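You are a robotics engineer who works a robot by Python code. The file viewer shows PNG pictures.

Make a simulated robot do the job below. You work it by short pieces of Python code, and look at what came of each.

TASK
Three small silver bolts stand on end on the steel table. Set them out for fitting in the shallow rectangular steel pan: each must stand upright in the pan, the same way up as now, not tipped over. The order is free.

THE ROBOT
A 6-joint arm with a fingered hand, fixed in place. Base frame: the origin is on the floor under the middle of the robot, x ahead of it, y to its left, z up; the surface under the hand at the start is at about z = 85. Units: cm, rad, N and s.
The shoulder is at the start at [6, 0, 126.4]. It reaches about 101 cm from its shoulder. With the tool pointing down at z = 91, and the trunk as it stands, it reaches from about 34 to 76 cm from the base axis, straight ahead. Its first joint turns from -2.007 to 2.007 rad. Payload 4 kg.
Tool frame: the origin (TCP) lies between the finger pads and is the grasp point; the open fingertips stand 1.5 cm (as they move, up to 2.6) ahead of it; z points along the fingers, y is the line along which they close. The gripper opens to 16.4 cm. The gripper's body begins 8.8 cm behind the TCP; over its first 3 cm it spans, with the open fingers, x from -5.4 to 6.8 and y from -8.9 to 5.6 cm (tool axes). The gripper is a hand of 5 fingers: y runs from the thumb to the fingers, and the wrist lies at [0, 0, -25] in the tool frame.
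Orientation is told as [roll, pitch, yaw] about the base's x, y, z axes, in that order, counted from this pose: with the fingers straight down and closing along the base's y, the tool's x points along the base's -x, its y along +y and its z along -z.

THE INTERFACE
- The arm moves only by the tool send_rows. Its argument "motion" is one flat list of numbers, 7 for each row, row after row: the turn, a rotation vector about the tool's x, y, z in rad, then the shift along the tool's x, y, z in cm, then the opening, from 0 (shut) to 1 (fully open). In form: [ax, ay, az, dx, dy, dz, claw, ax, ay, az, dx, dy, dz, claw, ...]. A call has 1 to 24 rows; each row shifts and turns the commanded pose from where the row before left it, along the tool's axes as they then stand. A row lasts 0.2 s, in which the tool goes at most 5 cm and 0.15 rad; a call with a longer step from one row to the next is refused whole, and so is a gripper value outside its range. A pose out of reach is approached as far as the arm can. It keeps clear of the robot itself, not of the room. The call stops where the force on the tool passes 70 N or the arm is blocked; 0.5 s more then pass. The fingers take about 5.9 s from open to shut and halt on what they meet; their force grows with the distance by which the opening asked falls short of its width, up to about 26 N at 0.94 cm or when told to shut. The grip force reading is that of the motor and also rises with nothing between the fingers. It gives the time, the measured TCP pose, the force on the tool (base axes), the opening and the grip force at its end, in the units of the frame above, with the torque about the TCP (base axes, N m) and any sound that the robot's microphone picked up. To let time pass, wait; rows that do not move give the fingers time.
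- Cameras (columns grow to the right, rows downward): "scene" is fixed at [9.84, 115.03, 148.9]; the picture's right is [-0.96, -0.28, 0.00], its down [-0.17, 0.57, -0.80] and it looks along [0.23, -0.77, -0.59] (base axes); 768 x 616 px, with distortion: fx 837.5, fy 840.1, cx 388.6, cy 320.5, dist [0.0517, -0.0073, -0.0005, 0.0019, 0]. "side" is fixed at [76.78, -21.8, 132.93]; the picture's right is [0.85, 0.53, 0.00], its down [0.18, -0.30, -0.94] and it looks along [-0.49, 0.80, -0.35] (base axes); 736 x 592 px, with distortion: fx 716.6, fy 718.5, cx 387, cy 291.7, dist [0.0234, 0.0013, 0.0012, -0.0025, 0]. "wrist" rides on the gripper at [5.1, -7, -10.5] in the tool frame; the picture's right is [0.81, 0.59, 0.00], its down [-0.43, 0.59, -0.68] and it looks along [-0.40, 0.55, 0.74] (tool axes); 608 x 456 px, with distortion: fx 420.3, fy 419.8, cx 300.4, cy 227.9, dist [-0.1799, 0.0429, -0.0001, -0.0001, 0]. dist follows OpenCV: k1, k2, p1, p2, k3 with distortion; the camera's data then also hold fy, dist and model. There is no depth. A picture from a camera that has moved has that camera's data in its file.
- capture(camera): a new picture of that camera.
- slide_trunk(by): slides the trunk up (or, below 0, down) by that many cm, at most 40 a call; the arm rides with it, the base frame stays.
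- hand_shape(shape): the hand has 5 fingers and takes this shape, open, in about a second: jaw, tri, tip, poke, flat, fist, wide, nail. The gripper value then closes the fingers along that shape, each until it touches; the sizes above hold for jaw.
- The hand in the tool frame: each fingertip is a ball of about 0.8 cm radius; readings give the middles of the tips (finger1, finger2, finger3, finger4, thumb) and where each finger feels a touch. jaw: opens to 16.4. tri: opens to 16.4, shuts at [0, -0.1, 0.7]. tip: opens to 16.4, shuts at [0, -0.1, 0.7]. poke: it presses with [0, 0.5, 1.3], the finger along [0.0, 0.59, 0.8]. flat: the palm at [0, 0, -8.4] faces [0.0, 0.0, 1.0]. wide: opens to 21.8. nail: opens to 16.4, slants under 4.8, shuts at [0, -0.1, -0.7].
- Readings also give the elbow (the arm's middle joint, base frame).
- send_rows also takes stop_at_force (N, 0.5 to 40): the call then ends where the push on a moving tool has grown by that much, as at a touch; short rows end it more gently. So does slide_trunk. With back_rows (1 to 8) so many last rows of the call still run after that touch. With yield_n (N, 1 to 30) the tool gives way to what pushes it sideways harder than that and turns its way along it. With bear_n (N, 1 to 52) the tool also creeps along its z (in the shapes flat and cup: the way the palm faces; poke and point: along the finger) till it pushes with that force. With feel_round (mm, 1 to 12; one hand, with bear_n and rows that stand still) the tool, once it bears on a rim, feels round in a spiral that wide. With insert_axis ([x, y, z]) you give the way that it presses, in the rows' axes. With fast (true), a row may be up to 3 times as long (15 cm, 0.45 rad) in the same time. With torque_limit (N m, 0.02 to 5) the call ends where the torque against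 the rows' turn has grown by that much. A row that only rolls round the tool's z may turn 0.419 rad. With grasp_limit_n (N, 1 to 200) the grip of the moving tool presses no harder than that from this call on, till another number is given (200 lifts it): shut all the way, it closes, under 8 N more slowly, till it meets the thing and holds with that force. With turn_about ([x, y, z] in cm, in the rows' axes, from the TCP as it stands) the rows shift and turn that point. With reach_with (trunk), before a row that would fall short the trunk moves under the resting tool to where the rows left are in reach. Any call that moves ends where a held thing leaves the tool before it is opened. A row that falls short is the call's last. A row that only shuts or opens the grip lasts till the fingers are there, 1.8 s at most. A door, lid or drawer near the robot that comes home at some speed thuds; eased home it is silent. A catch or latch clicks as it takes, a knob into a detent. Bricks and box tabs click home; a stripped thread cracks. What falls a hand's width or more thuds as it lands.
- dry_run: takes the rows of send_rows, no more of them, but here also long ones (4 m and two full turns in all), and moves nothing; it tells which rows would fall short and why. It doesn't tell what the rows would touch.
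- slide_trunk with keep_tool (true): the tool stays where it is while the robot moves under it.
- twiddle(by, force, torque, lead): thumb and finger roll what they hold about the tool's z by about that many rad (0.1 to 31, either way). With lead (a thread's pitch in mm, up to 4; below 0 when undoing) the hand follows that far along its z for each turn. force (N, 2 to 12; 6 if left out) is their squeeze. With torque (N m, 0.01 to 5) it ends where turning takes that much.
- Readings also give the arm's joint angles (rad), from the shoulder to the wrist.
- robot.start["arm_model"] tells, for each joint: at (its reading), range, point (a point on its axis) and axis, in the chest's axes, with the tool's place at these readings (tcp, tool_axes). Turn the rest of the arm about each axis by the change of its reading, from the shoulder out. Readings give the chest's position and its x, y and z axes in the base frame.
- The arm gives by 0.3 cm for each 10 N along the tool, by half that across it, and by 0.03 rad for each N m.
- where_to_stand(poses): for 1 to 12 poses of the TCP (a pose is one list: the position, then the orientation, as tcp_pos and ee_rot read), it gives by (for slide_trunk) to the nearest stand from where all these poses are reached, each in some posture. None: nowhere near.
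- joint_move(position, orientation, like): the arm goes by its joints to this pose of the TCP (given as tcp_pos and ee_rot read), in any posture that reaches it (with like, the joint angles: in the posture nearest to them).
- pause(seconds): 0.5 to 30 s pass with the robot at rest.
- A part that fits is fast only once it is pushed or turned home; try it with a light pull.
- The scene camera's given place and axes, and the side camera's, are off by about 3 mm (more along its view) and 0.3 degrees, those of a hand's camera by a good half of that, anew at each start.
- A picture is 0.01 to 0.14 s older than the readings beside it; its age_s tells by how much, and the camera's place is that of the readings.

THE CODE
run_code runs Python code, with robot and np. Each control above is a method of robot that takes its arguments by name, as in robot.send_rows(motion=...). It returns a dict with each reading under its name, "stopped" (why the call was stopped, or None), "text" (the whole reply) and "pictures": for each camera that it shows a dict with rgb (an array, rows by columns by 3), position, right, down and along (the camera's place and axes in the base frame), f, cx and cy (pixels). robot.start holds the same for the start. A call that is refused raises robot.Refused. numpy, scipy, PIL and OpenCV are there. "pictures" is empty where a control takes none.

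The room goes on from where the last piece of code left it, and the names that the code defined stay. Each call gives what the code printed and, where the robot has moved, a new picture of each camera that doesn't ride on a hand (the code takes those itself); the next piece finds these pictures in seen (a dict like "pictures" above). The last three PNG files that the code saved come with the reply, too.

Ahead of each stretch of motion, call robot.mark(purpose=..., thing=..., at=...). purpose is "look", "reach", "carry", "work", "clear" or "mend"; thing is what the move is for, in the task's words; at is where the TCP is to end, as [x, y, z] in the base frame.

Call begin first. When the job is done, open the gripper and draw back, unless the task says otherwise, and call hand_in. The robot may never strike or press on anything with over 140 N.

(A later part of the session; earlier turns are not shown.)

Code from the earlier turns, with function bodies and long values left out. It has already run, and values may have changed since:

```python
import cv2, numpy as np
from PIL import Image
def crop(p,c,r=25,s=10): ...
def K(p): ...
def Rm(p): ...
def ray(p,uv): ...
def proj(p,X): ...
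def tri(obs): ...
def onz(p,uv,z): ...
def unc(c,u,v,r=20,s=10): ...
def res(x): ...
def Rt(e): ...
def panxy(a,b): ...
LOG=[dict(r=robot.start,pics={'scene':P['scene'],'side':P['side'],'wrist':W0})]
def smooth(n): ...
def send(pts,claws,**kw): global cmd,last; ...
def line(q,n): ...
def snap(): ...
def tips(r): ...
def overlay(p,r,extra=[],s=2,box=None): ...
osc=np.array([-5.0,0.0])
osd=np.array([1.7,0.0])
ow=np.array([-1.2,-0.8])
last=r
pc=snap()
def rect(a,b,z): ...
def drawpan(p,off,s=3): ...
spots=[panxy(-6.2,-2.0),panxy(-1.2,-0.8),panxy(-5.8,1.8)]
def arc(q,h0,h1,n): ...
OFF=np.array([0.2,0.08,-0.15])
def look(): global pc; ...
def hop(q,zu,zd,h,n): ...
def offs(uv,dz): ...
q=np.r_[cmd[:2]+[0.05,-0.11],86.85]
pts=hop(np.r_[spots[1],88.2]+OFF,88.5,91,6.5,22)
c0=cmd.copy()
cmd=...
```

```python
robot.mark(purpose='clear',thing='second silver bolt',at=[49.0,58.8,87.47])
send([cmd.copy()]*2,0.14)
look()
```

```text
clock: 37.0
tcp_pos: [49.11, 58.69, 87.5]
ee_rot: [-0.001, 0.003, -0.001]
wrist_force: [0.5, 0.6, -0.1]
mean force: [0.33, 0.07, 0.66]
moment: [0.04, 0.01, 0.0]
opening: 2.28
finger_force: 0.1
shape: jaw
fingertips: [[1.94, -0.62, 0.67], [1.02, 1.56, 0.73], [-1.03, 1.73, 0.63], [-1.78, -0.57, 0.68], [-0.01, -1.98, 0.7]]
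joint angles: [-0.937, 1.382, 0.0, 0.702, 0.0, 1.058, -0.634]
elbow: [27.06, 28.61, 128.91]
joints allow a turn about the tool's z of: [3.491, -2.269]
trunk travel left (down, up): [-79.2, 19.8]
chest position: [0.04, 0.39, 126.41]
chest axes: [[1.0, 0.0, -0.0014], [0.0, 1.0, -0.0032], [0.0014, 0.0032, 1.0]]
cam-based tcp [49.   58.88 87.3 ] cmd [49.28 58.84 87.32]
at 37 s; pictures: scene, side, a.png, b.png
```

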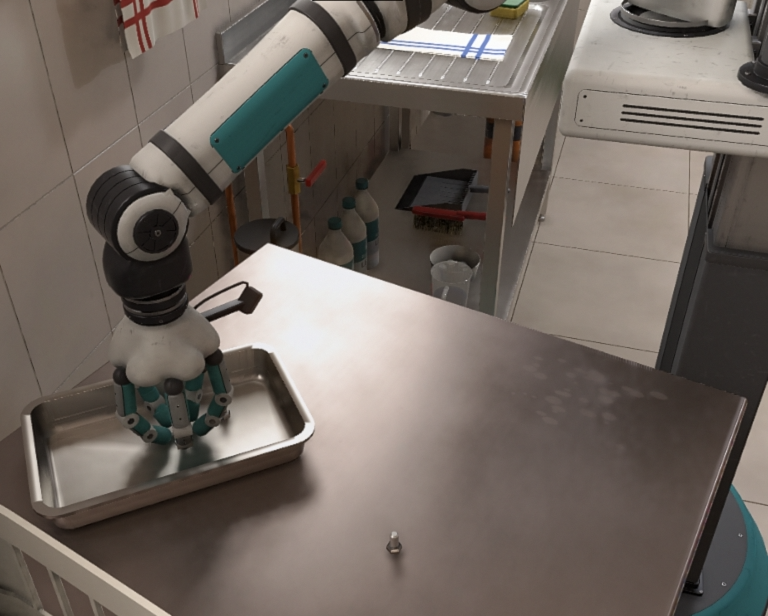

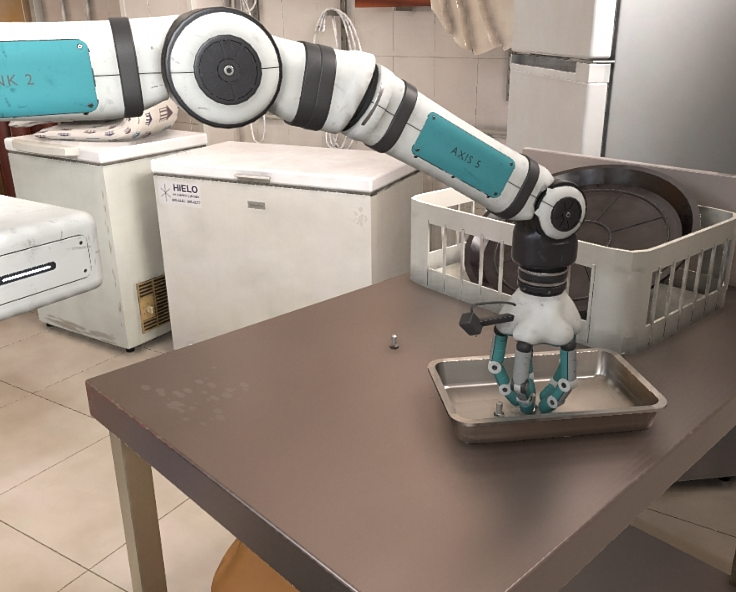

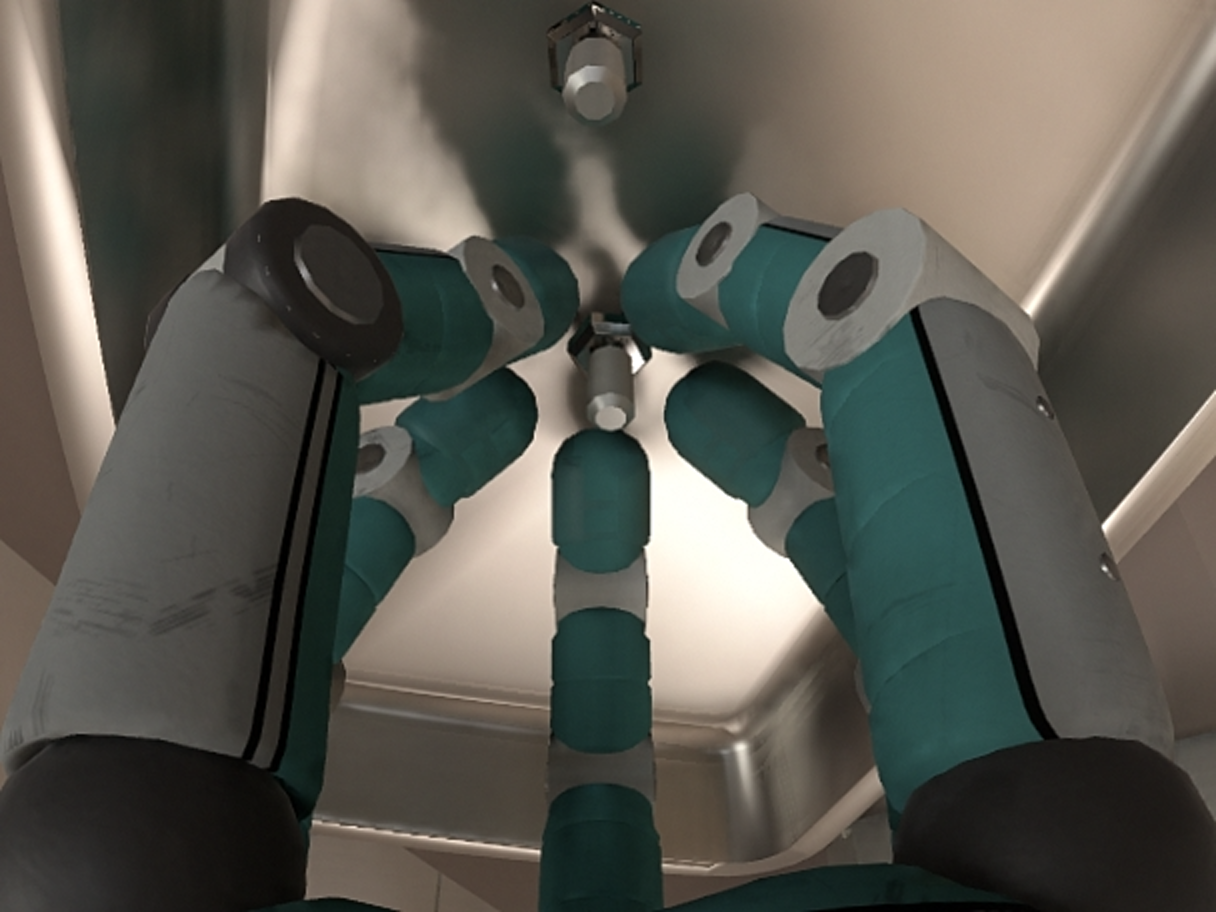

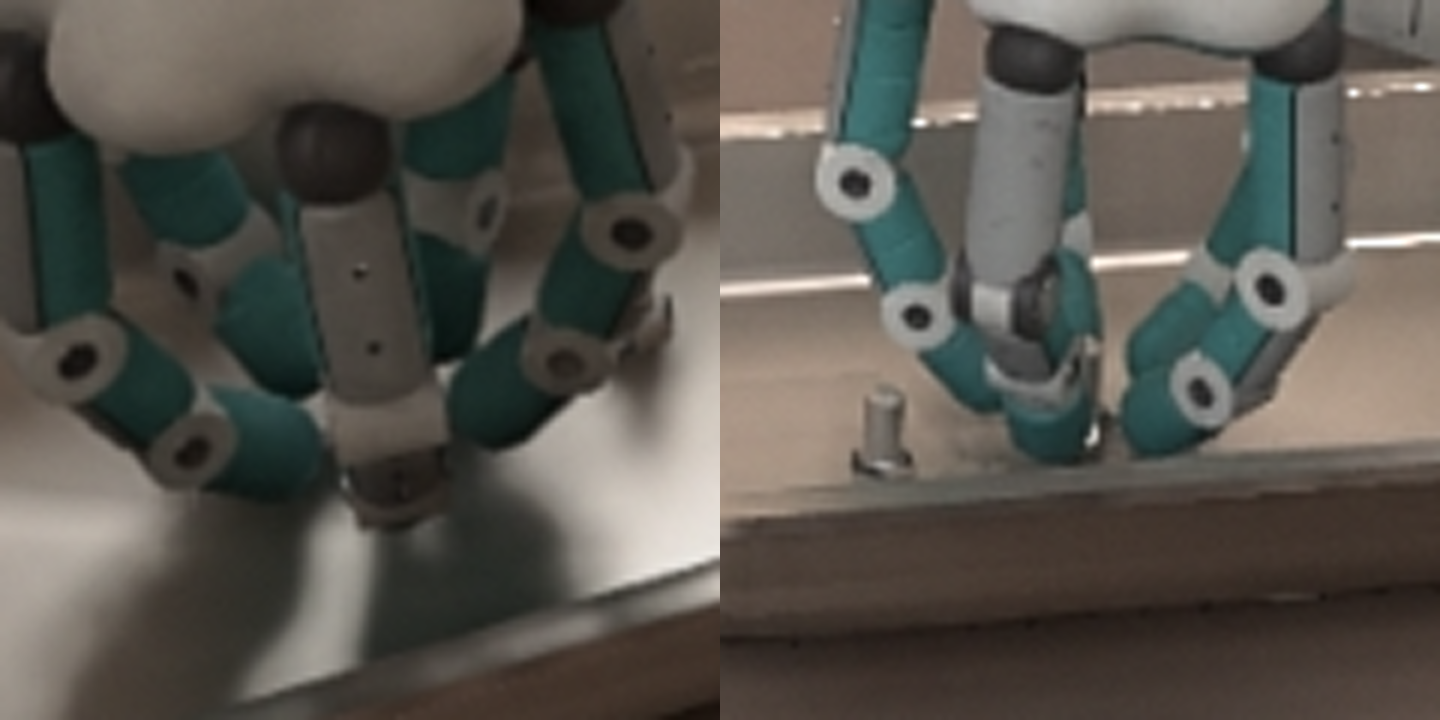

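```python
B2=np.array([23.25,66.36])
robot.mark(purpose='reach',thing='third silver bolt',at=[23.25,66.36,87.05])
send(hop(np.r_[B2,89.6]+OFF,90.6,90,6,20),0.14)
look()
Image.fromarray(crop(pc['wrist'],(298,160),30,10)).save('c.png')
```

```text
clock: 42.1
tcp_pos: [23.43, 66.18, 89.47]
ee_rot: [-0.001, 0.001, -0.001]
wrist_force: [0.2, 0.4, -0.2]
moment: [0.05, 0.04, -0.01]
opening: 2.28
finger_force: 0.1
shape: jaw
fingertips: [[1.94, -0.62, 0.67], [1.02, 1.56, 0.73], [-1.03, 1.73, 0.63], [-1.78, -0.57, 0.68], [-0.01, -1.98, 0.7]]
joint angles: [-1.312, 1.168, 0.0, 1.07, 0.0, 0.904, -0.258]
elbow: [14.78, 32.76, 136.66]
joints allow a turn about the tool's z of: [3.142, -2.618]
trunk travel left (down, up): [-79.2, 19.8]
chest position: [0.02, 0.52, 126.46]
chest axes: [[1.0, 0.0, -0.0004], [0.0, 1.0, -0.0036], [0.0004, 0.0036, 1.0]]
cam-based tcp [23.42 66.36 89.44] cmd [23.45 66.44 89.45]
at 42 s; pictures: scene, side, a.png, b.png, c.png
```

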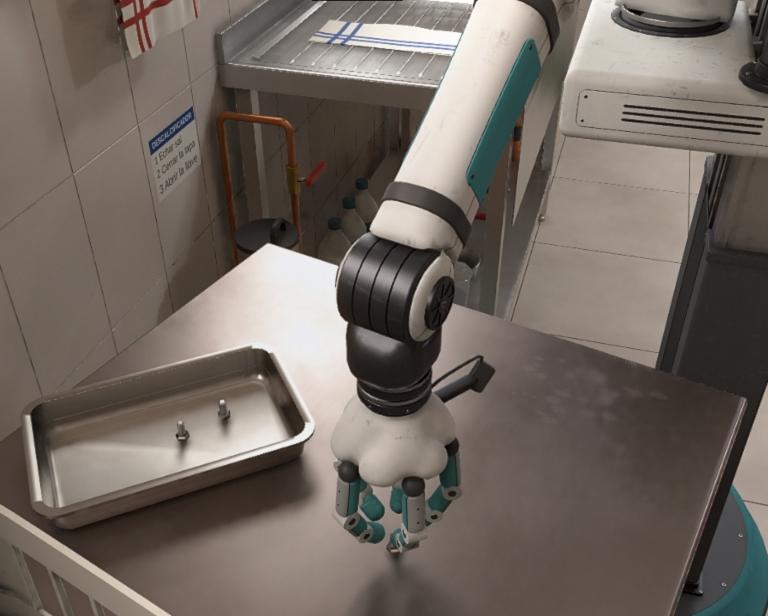

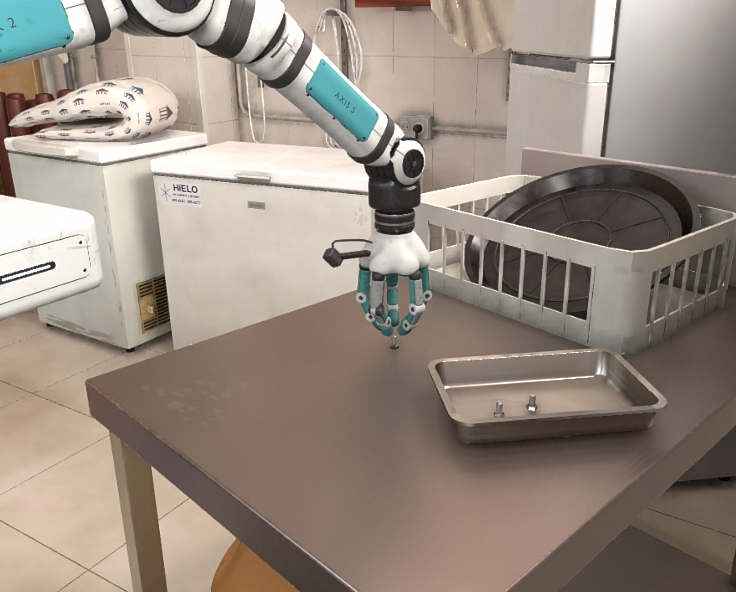

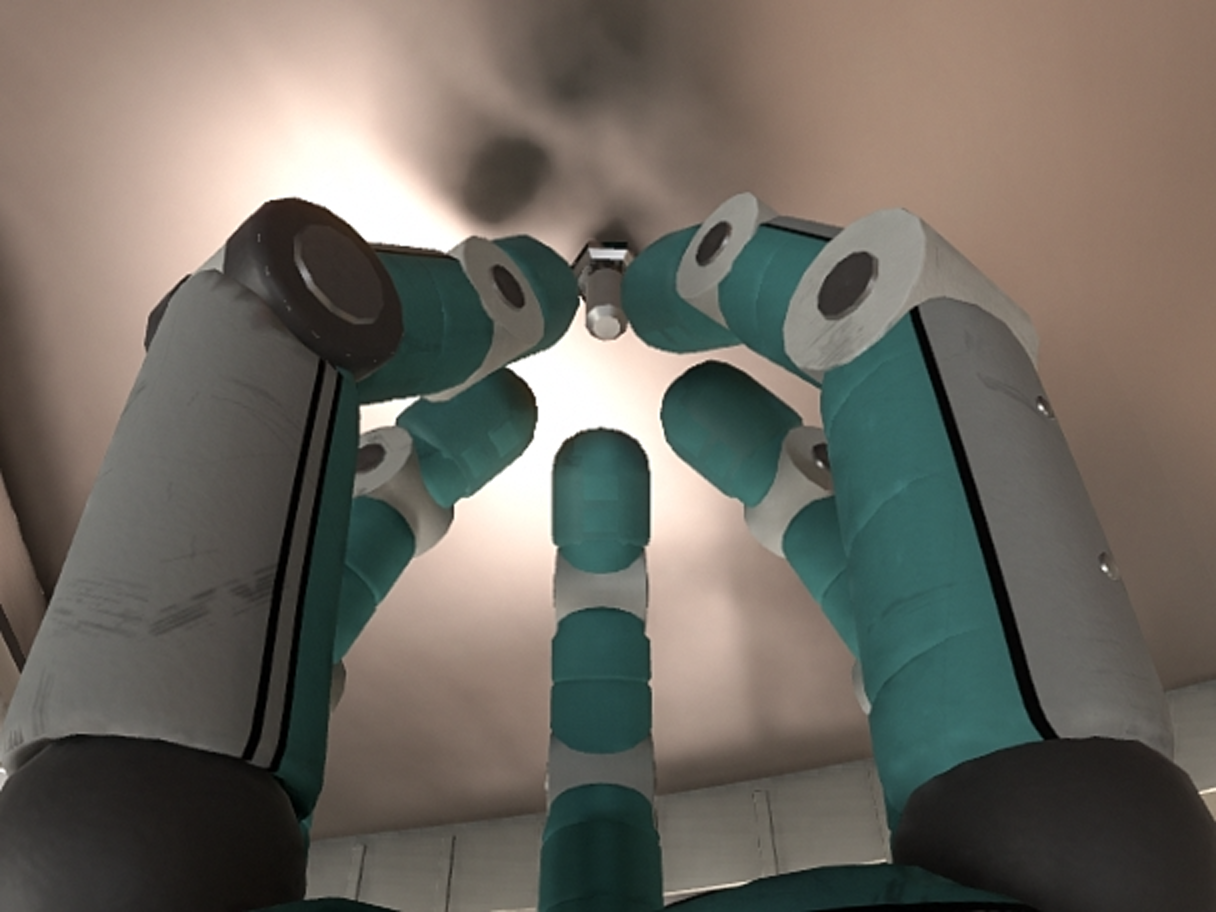

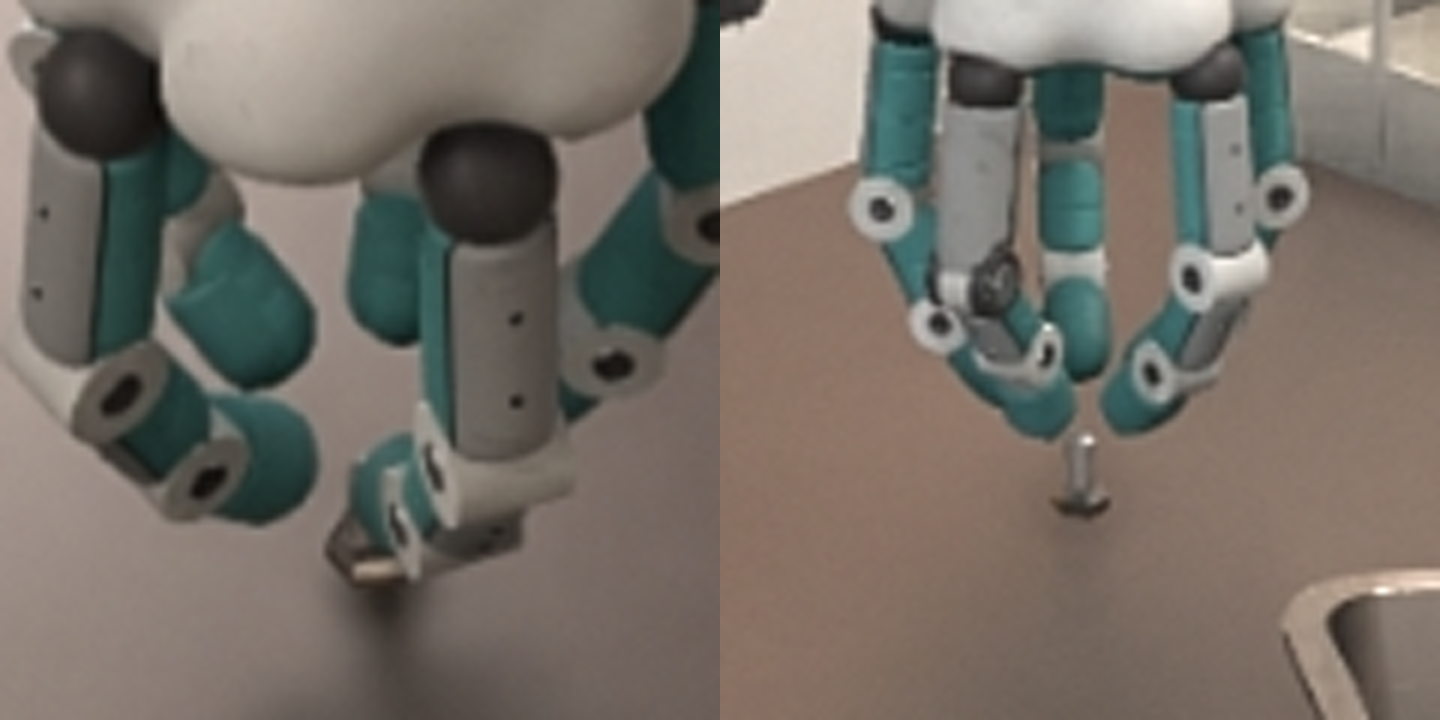

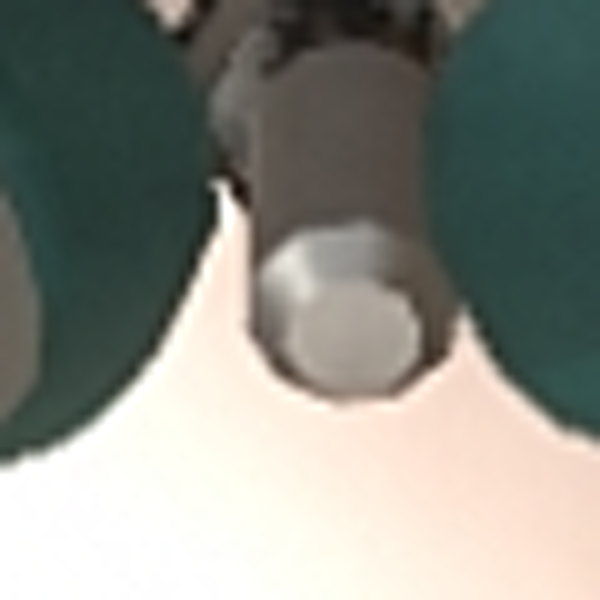

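```python
o=offs((302.0,163.3),2.28);print(o)
robot.mark(purpose='reach',thing='third silver bolt',at=[23.25,66.33,87.0])
q=cmd+np.r_[o,-2.57]
send(line(q,6)+[q]*5,[0.14]*7+[0]*4,grasp_limit_n=8)
look()
```

```text
[-0.12  0.01]
clock: 45.3
tcp_pos: [23.12, 66.35, 87.01]
ee_rot: [-0.001, 0.001, -0.001]
wrist_force: [0.0, 0.1, 0.3]
mean force: [-0.14, 0.22, 1.15]
moment: [0.02, 0.0, -0.01]
opening: 0.21
finger_force: 5.5
shape: jaw
fingertips: [[0.82, -0.39, 0.69], [0.44, 0.79, 0.69], [-0.58, 0.92, 0.74], [-1.02, -0.39, 0.59], [0.03, -0.88, 0.65]]
touch: [[0.27, -0.12, 0.8], [0.35, 0.46, 0.88], [-0.37, 0.41, 0.72], [-0.6, -0.09, 0.84], [-0.1, -0.45, 0.72]]
joint angles: [-1.318, 1.218, 0.0, 1.04, 0.0, 0.881, -0.253]
elbow: [14.59, 33.28, 135.27]
joints allow a turn about the tool's z of: [3.142, -2.618]
trunk travel left (down, up): [-79.2, 19.8]
chest position: [0.01, 0.51, 126.46]
chest axes: [[1.0, 0.0, -0.0003], [0.0, 1.0, -0.0035], [0.0003, 0.0035, 1.0]]
cam-based tcp [23.04 66.5  86.96] cmd [23.33 66.45 86.88]
at 45 s; pictures: scene, side, a.png, b.png
```

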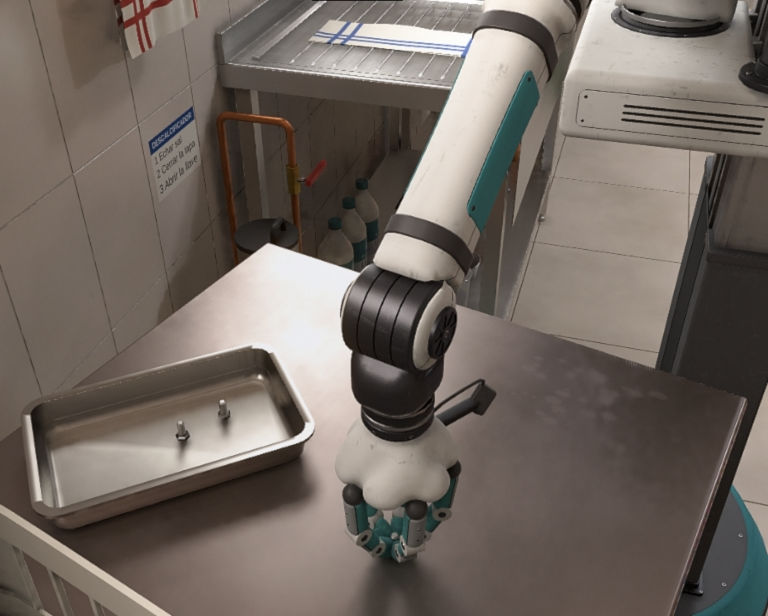

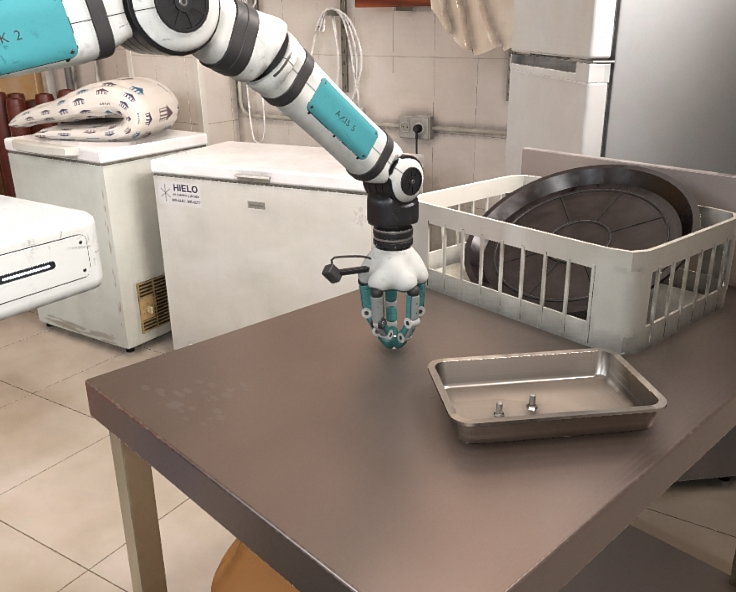

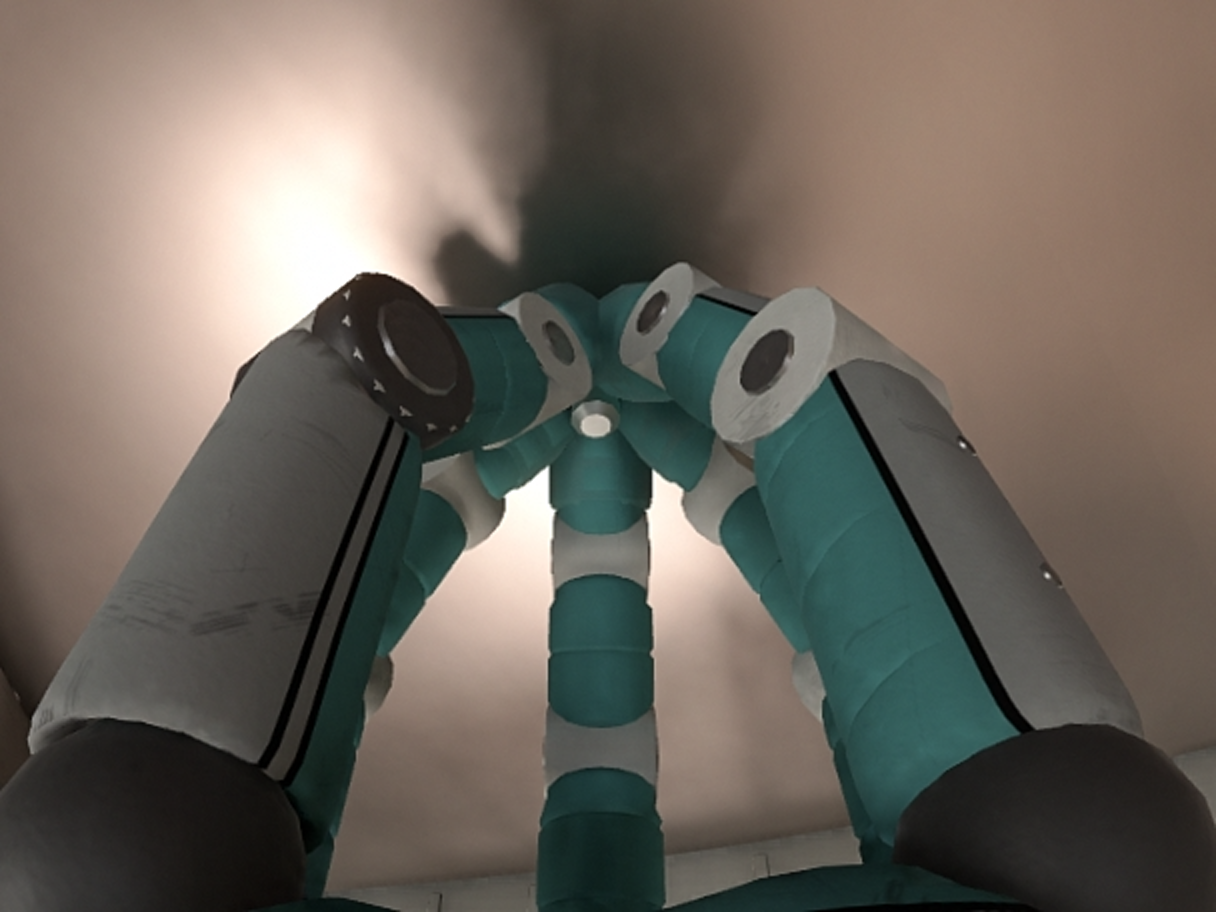

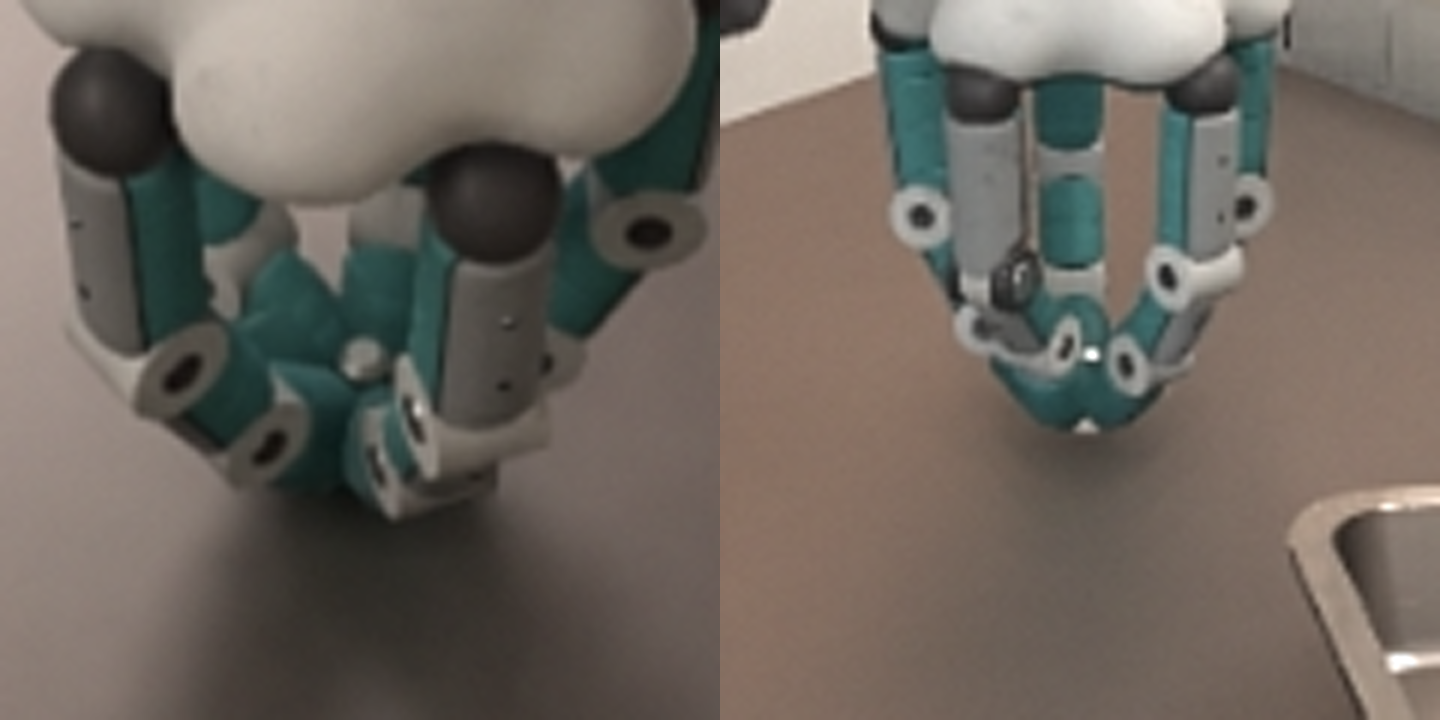

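```python
robot.mark(purpose='carry',thing='third silver bolt',at=[*map(float,spots[2]),87.45])
pts=hop(np.r_[spots[2],88.1]+OFF,88.5,91.5,6.5,20)
send(pts,0)
assert not last['stopped'] and len(last.get('touch',[]))>=3
c0=cmd.copy()
send([cmd+[0,0,-0.1*(i+1)] for i in range(12)],0,stop_at_force=2.0)
if last['stopped']: cmd=np.array([c0[0],c0[1],last['tcp_pos'][2]-0.15])
look()
```

```text
clock: 49.7
tcp_pos: [44.05, 57.56, 87.79]
ee_rot: [-0.001, 0.003, -0.001]
wrist_force: [0.5, 0.3, -0.4]
moment: [0.04, 0.01, -0.01]
opening: 0.13
finger_force: 5.6
shape: jaw
fingertips: [[0.83, -0.32, 0.76], [0.44, 0.79, 0.69], [-0.61, 0.88, 0.7], [-1.02, -0.39, 0.59], [-0.03, -0.95, 0.7]]
touch: [[0.27, -0.09, 0.75], [0.1, 0.5, 0.75], [-0.36, 0.39, 0.67], [-0.5, -0.23, 0.78], [-0.17, -0.52, 0.75]]
joint angles: [-0.986, 1.215, 0.0, 1.019, 0.0, 0.906, -0.585]
elbow: [24.96, 28.82, 134.94]
joints allow a turn about the tool's z of: [3.491, -2.443]
trunk travel left (down, up): [-79.2, 19.8]
chest position: [0.16, 0.35, 126.35]
chest axes: [[1.0, 0.0, -0.0012], [0.0, 1.0, -0.0032], [0.0012, 0.0032, 1.0]]
clock: 52.1
tcp_pos: [43.99, 57.7, 87.35]
ee_rot: [-0.001, 0.003, -0.001]
wrist_force: [-0.4, 0.6, 0.5]
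moment: [-0.05, -0.02, -0.05]
opening: 0.08
finger_force: 7.8
shape: jaw
fingertips: [[0.8, -0.42, 0.76], [0.6, 0.7, 0.73], [-0.64, 0.63, 0.59], [-1.02, -0.39, 0.59], [-0.07, -0.99, 0.82]]
touch: [[0.39, -0.17, 0.82], -, [-0.29, 0.41, 0.7], [-0.57, -0.16, 0.7], [-0.1, -0.51, 0.79]]
joint angles: [-0.988, 1.229, 0.0, 1.007, 0.002, 0.906, -0.583]
elbow: [25.04, 28.48, 134.62]
joints allow a turn about the tool's z of: [3.491, -2.443]
trunk travel left (down, up): [-79.2, 19.8]
chest position: [0.16, 0.34, 126.35]
chest axes: [[1.0, 0.0, -0.0011], [0.0, 1.0, -0.0031], [0.0011, 0.0031, 1.0]]
stopped in row 9: the force on the tool changed by as much as was asked; the commanded pose now lies on the row's line, as far along as the tool got
cam-based tcp [43.86 57.78 87.41] cmd [44.1  57.83 87.2 ]
at 52 s; pictures: scene, side, a.png, b.png
```

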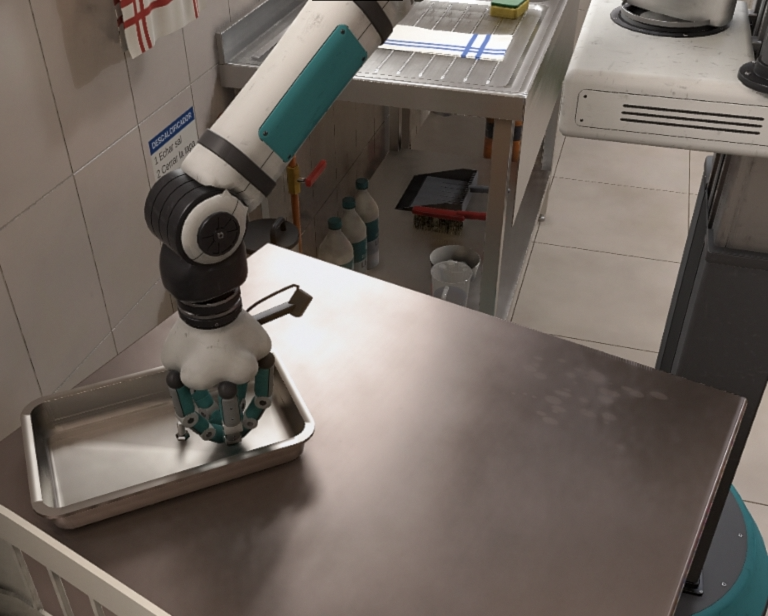

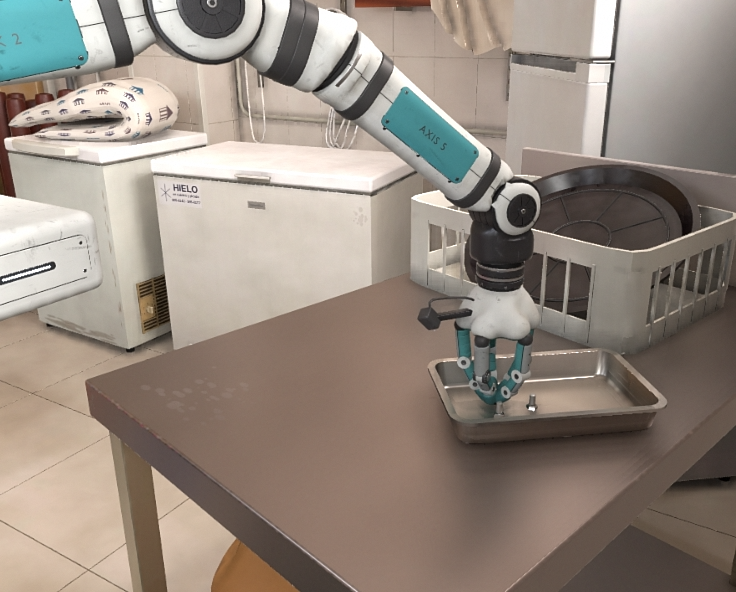

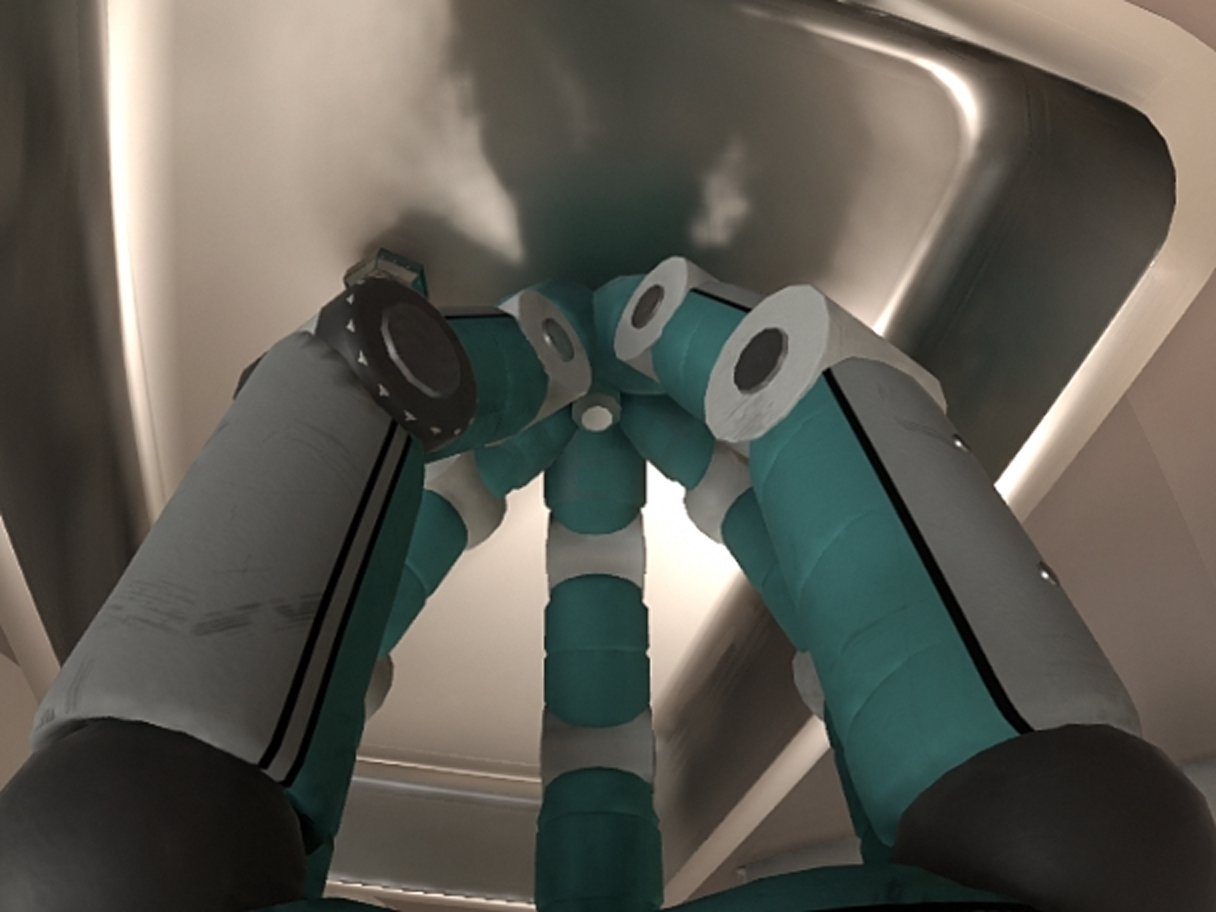

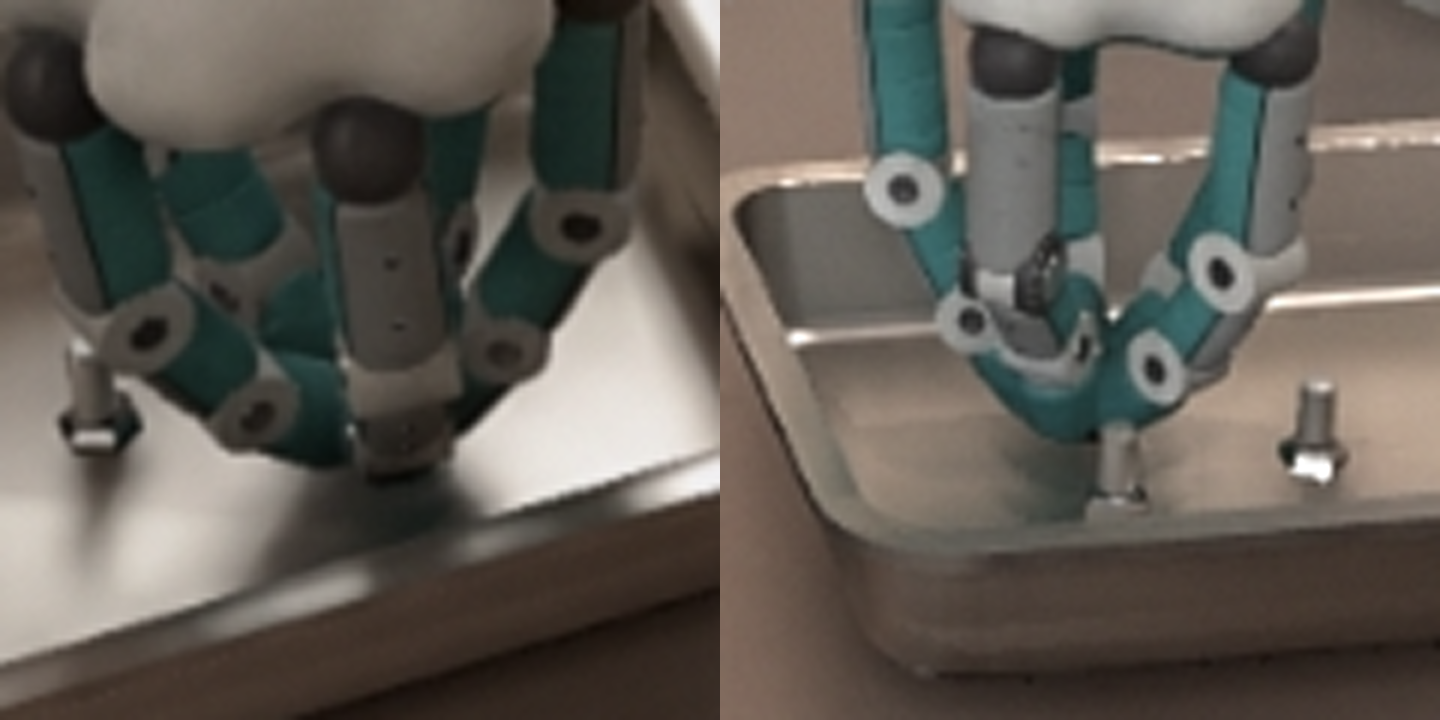

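```python
robot.mark(purpose='clear',thing='third silver bolt',at=[43.95,57.72,87.38])
send([cmd.copy()]*2,0.13)
look()
```

```text
clock: 53.6
tcp_pos: [44.02, 57.69, 87.31]
ee_rot: [-0.001, 0.003, -0.001]
wrist_force: [-0.3, -0.4, 0.4]
mean force: [0.08, 0.22, 0.65]
moment: [0.02, 0.01, 0.03]
opening: 2.05
finger_force: 0.1
shape: jaw
fingertips: [[1.83, -0.67, 0.74], [1.08, 1.55, 0.72], [-1.24, 1.57, 0.76], [-1.77, -0.61, 0.64], [-0.01, -1.81, 0.71]]
joint angles: [-0.988, 1.23, 0.0, 1.005, 0.0, 0.906, -0.585]
elbow: [25.14, 28.52, 134.53]
joints allow a turn about the tool's z of: [3.491, -2.443]
trunk travel left (down, up): [-79.2, 19.8]
chest position: [0.16, 0.35, 126.35]
chest axes: [[1.0, 0.0, -0.0012], [0.0, 1.0, -0.0032], [0.0012, 0.0032, 1.0]]
cam-based tcp [43.89 57.77 87.37] cmd [44.1  57.83 87.2 ]
at 54 s; pictures: scene, side, a.png, b.png
```

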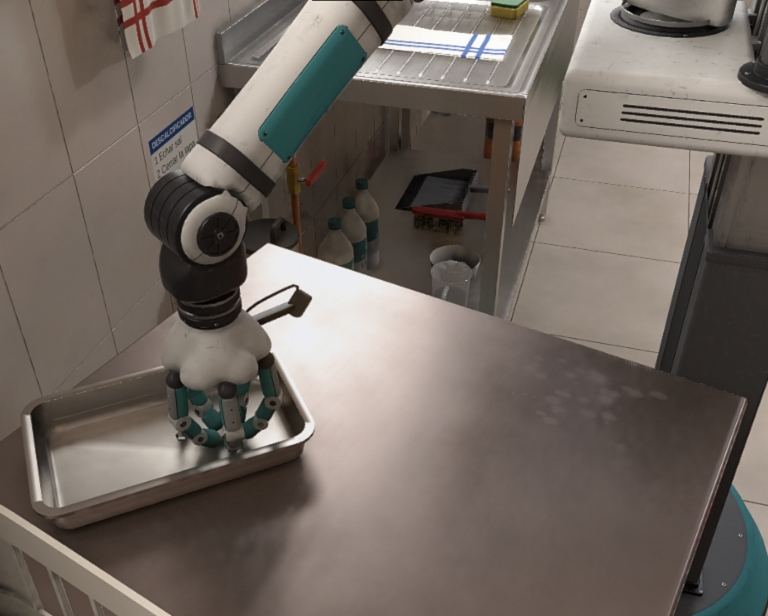

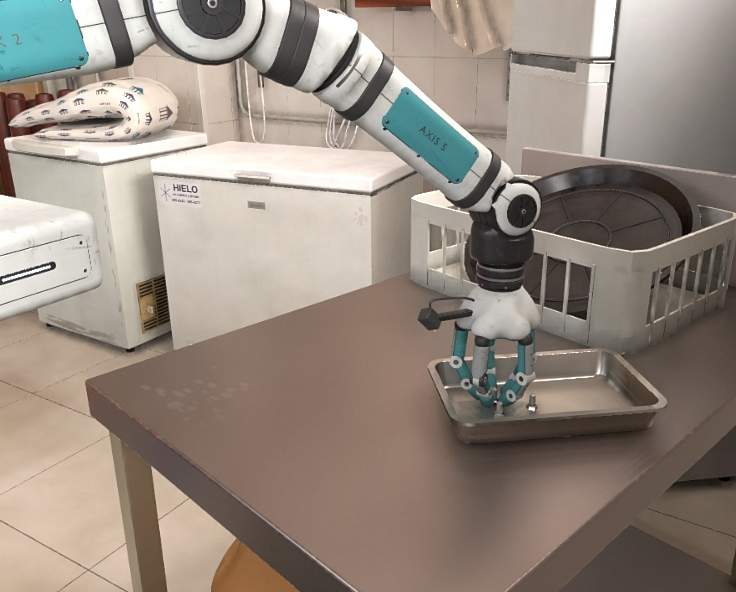

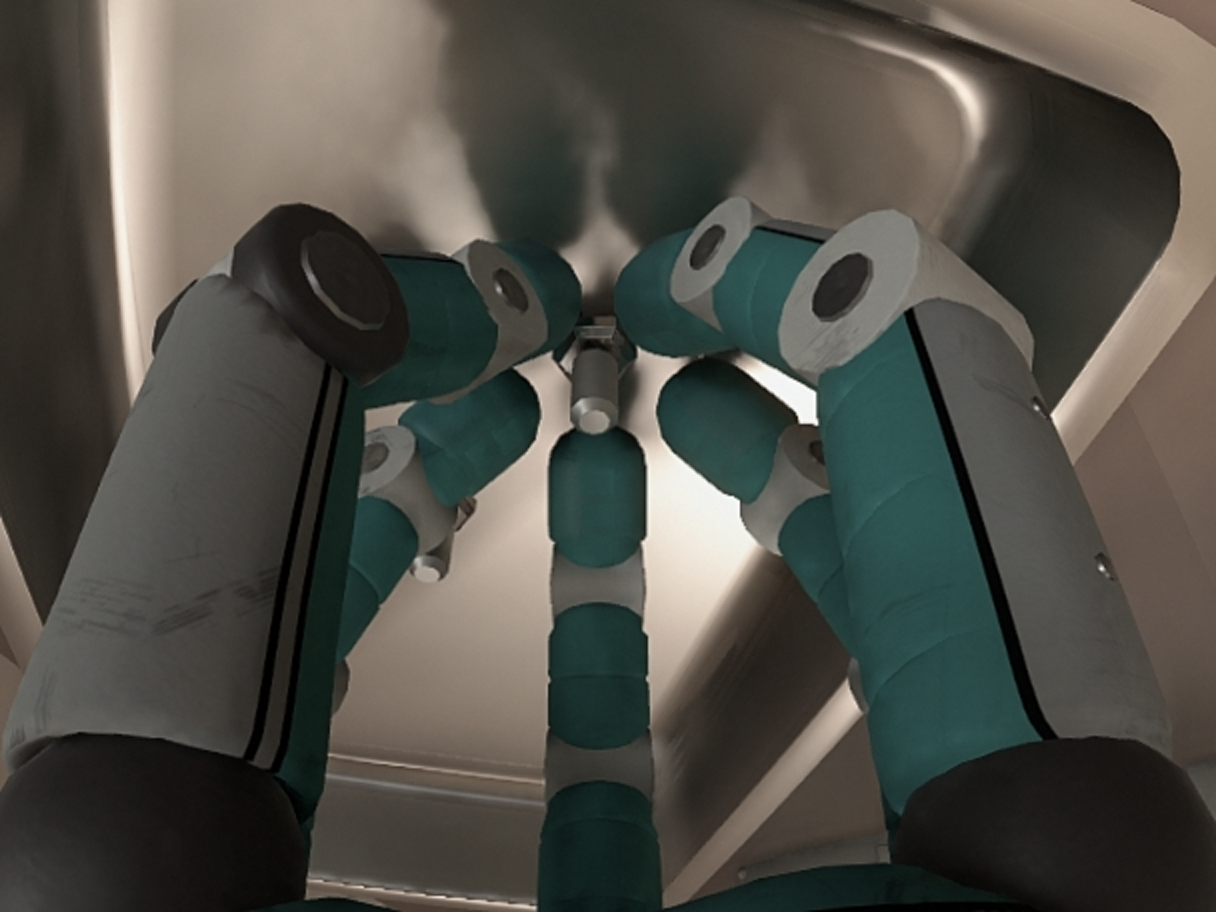

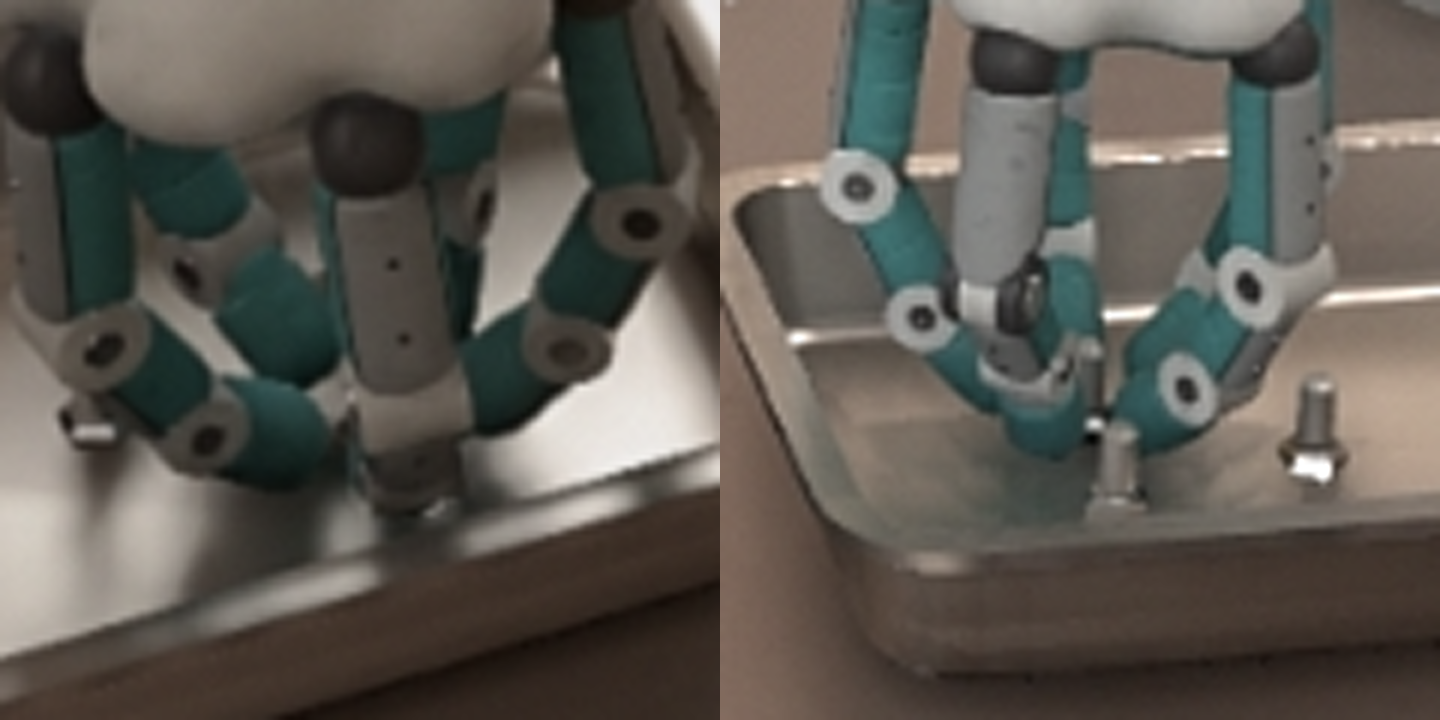

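```python
robot.mark(purpose='clear',thing='steel pan with the three bolts',at=[35,51,107])
P0=cmd.copy();E=np.array([35,51,107.])+OFF;pts=[]
for s in smooth(22):
    z=P0[2]+(E[2]-P0[2])*s;u=max(0,(z-93)/(E[2]-93))**2
    pts.append(np.r_[P0[:2]+(E[:2]-P0[:2])*u,z])
pts+=[E]
send(pts,[0.13 if p[2]<95.5 else 1.0 for p in pts])
pc=snap()
Image.fromarray(cv2.resize(pc['wrist']['rgb'],None,fx=2,fy=2,interpolation=cv2.INTER_CUBIC)).save('a.png')
Image.fromarray(np.hstack([crop(pc['scene'],(210,425),50,7),crop(pc['side'],(512,402),50,7)])).save('b.png')
Image.fromarray(np.vstack([drawpan(pc['scene'],osc)[330*3:550*3,0:340*3],drawpan(pc['side'],osd)[330*3:460*3,380*3:720*3]])).save('c.png')
```

```text
clock: 58.5
tcp_pos: [34.98, 51.15, 106.96]
ee_rot: [-0.001, 0.001, -0.001]
wrist_force: [-1.2, 0.2, -0.2]
moment: [-0.02, -0.01, -0.02]
opening: 16.4
finger_force: 0.0
shape: jaw
fingertips: [[8.63, -2.83, 0.75], [5.34, 7.32, 0.65], [-5.34, 7.31, 0.67], [-8.64, -2.89, 0.63], [0.01, -9.07, 0.71]]
joint angles: [-1.054, 0.614, 0.0, 1.588, 0.0, 0.939, -0.518]
elbow: [17.73, 20.39, 152.82]
joints allow a turn about the tool's z of: [3.491, -2.443]
trunk travel left (down, up): [-79.2, 19.8]
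chest position: [0.18, 0.33, 126.37]
chest axes: [[1.0, 0.0, -0.0007], [0.0, 1.0, -0.0028], [0.0007, 0.0028, 1.0]]
at 59 s; pictures: scene, side, a.png, b.png, c.png
```

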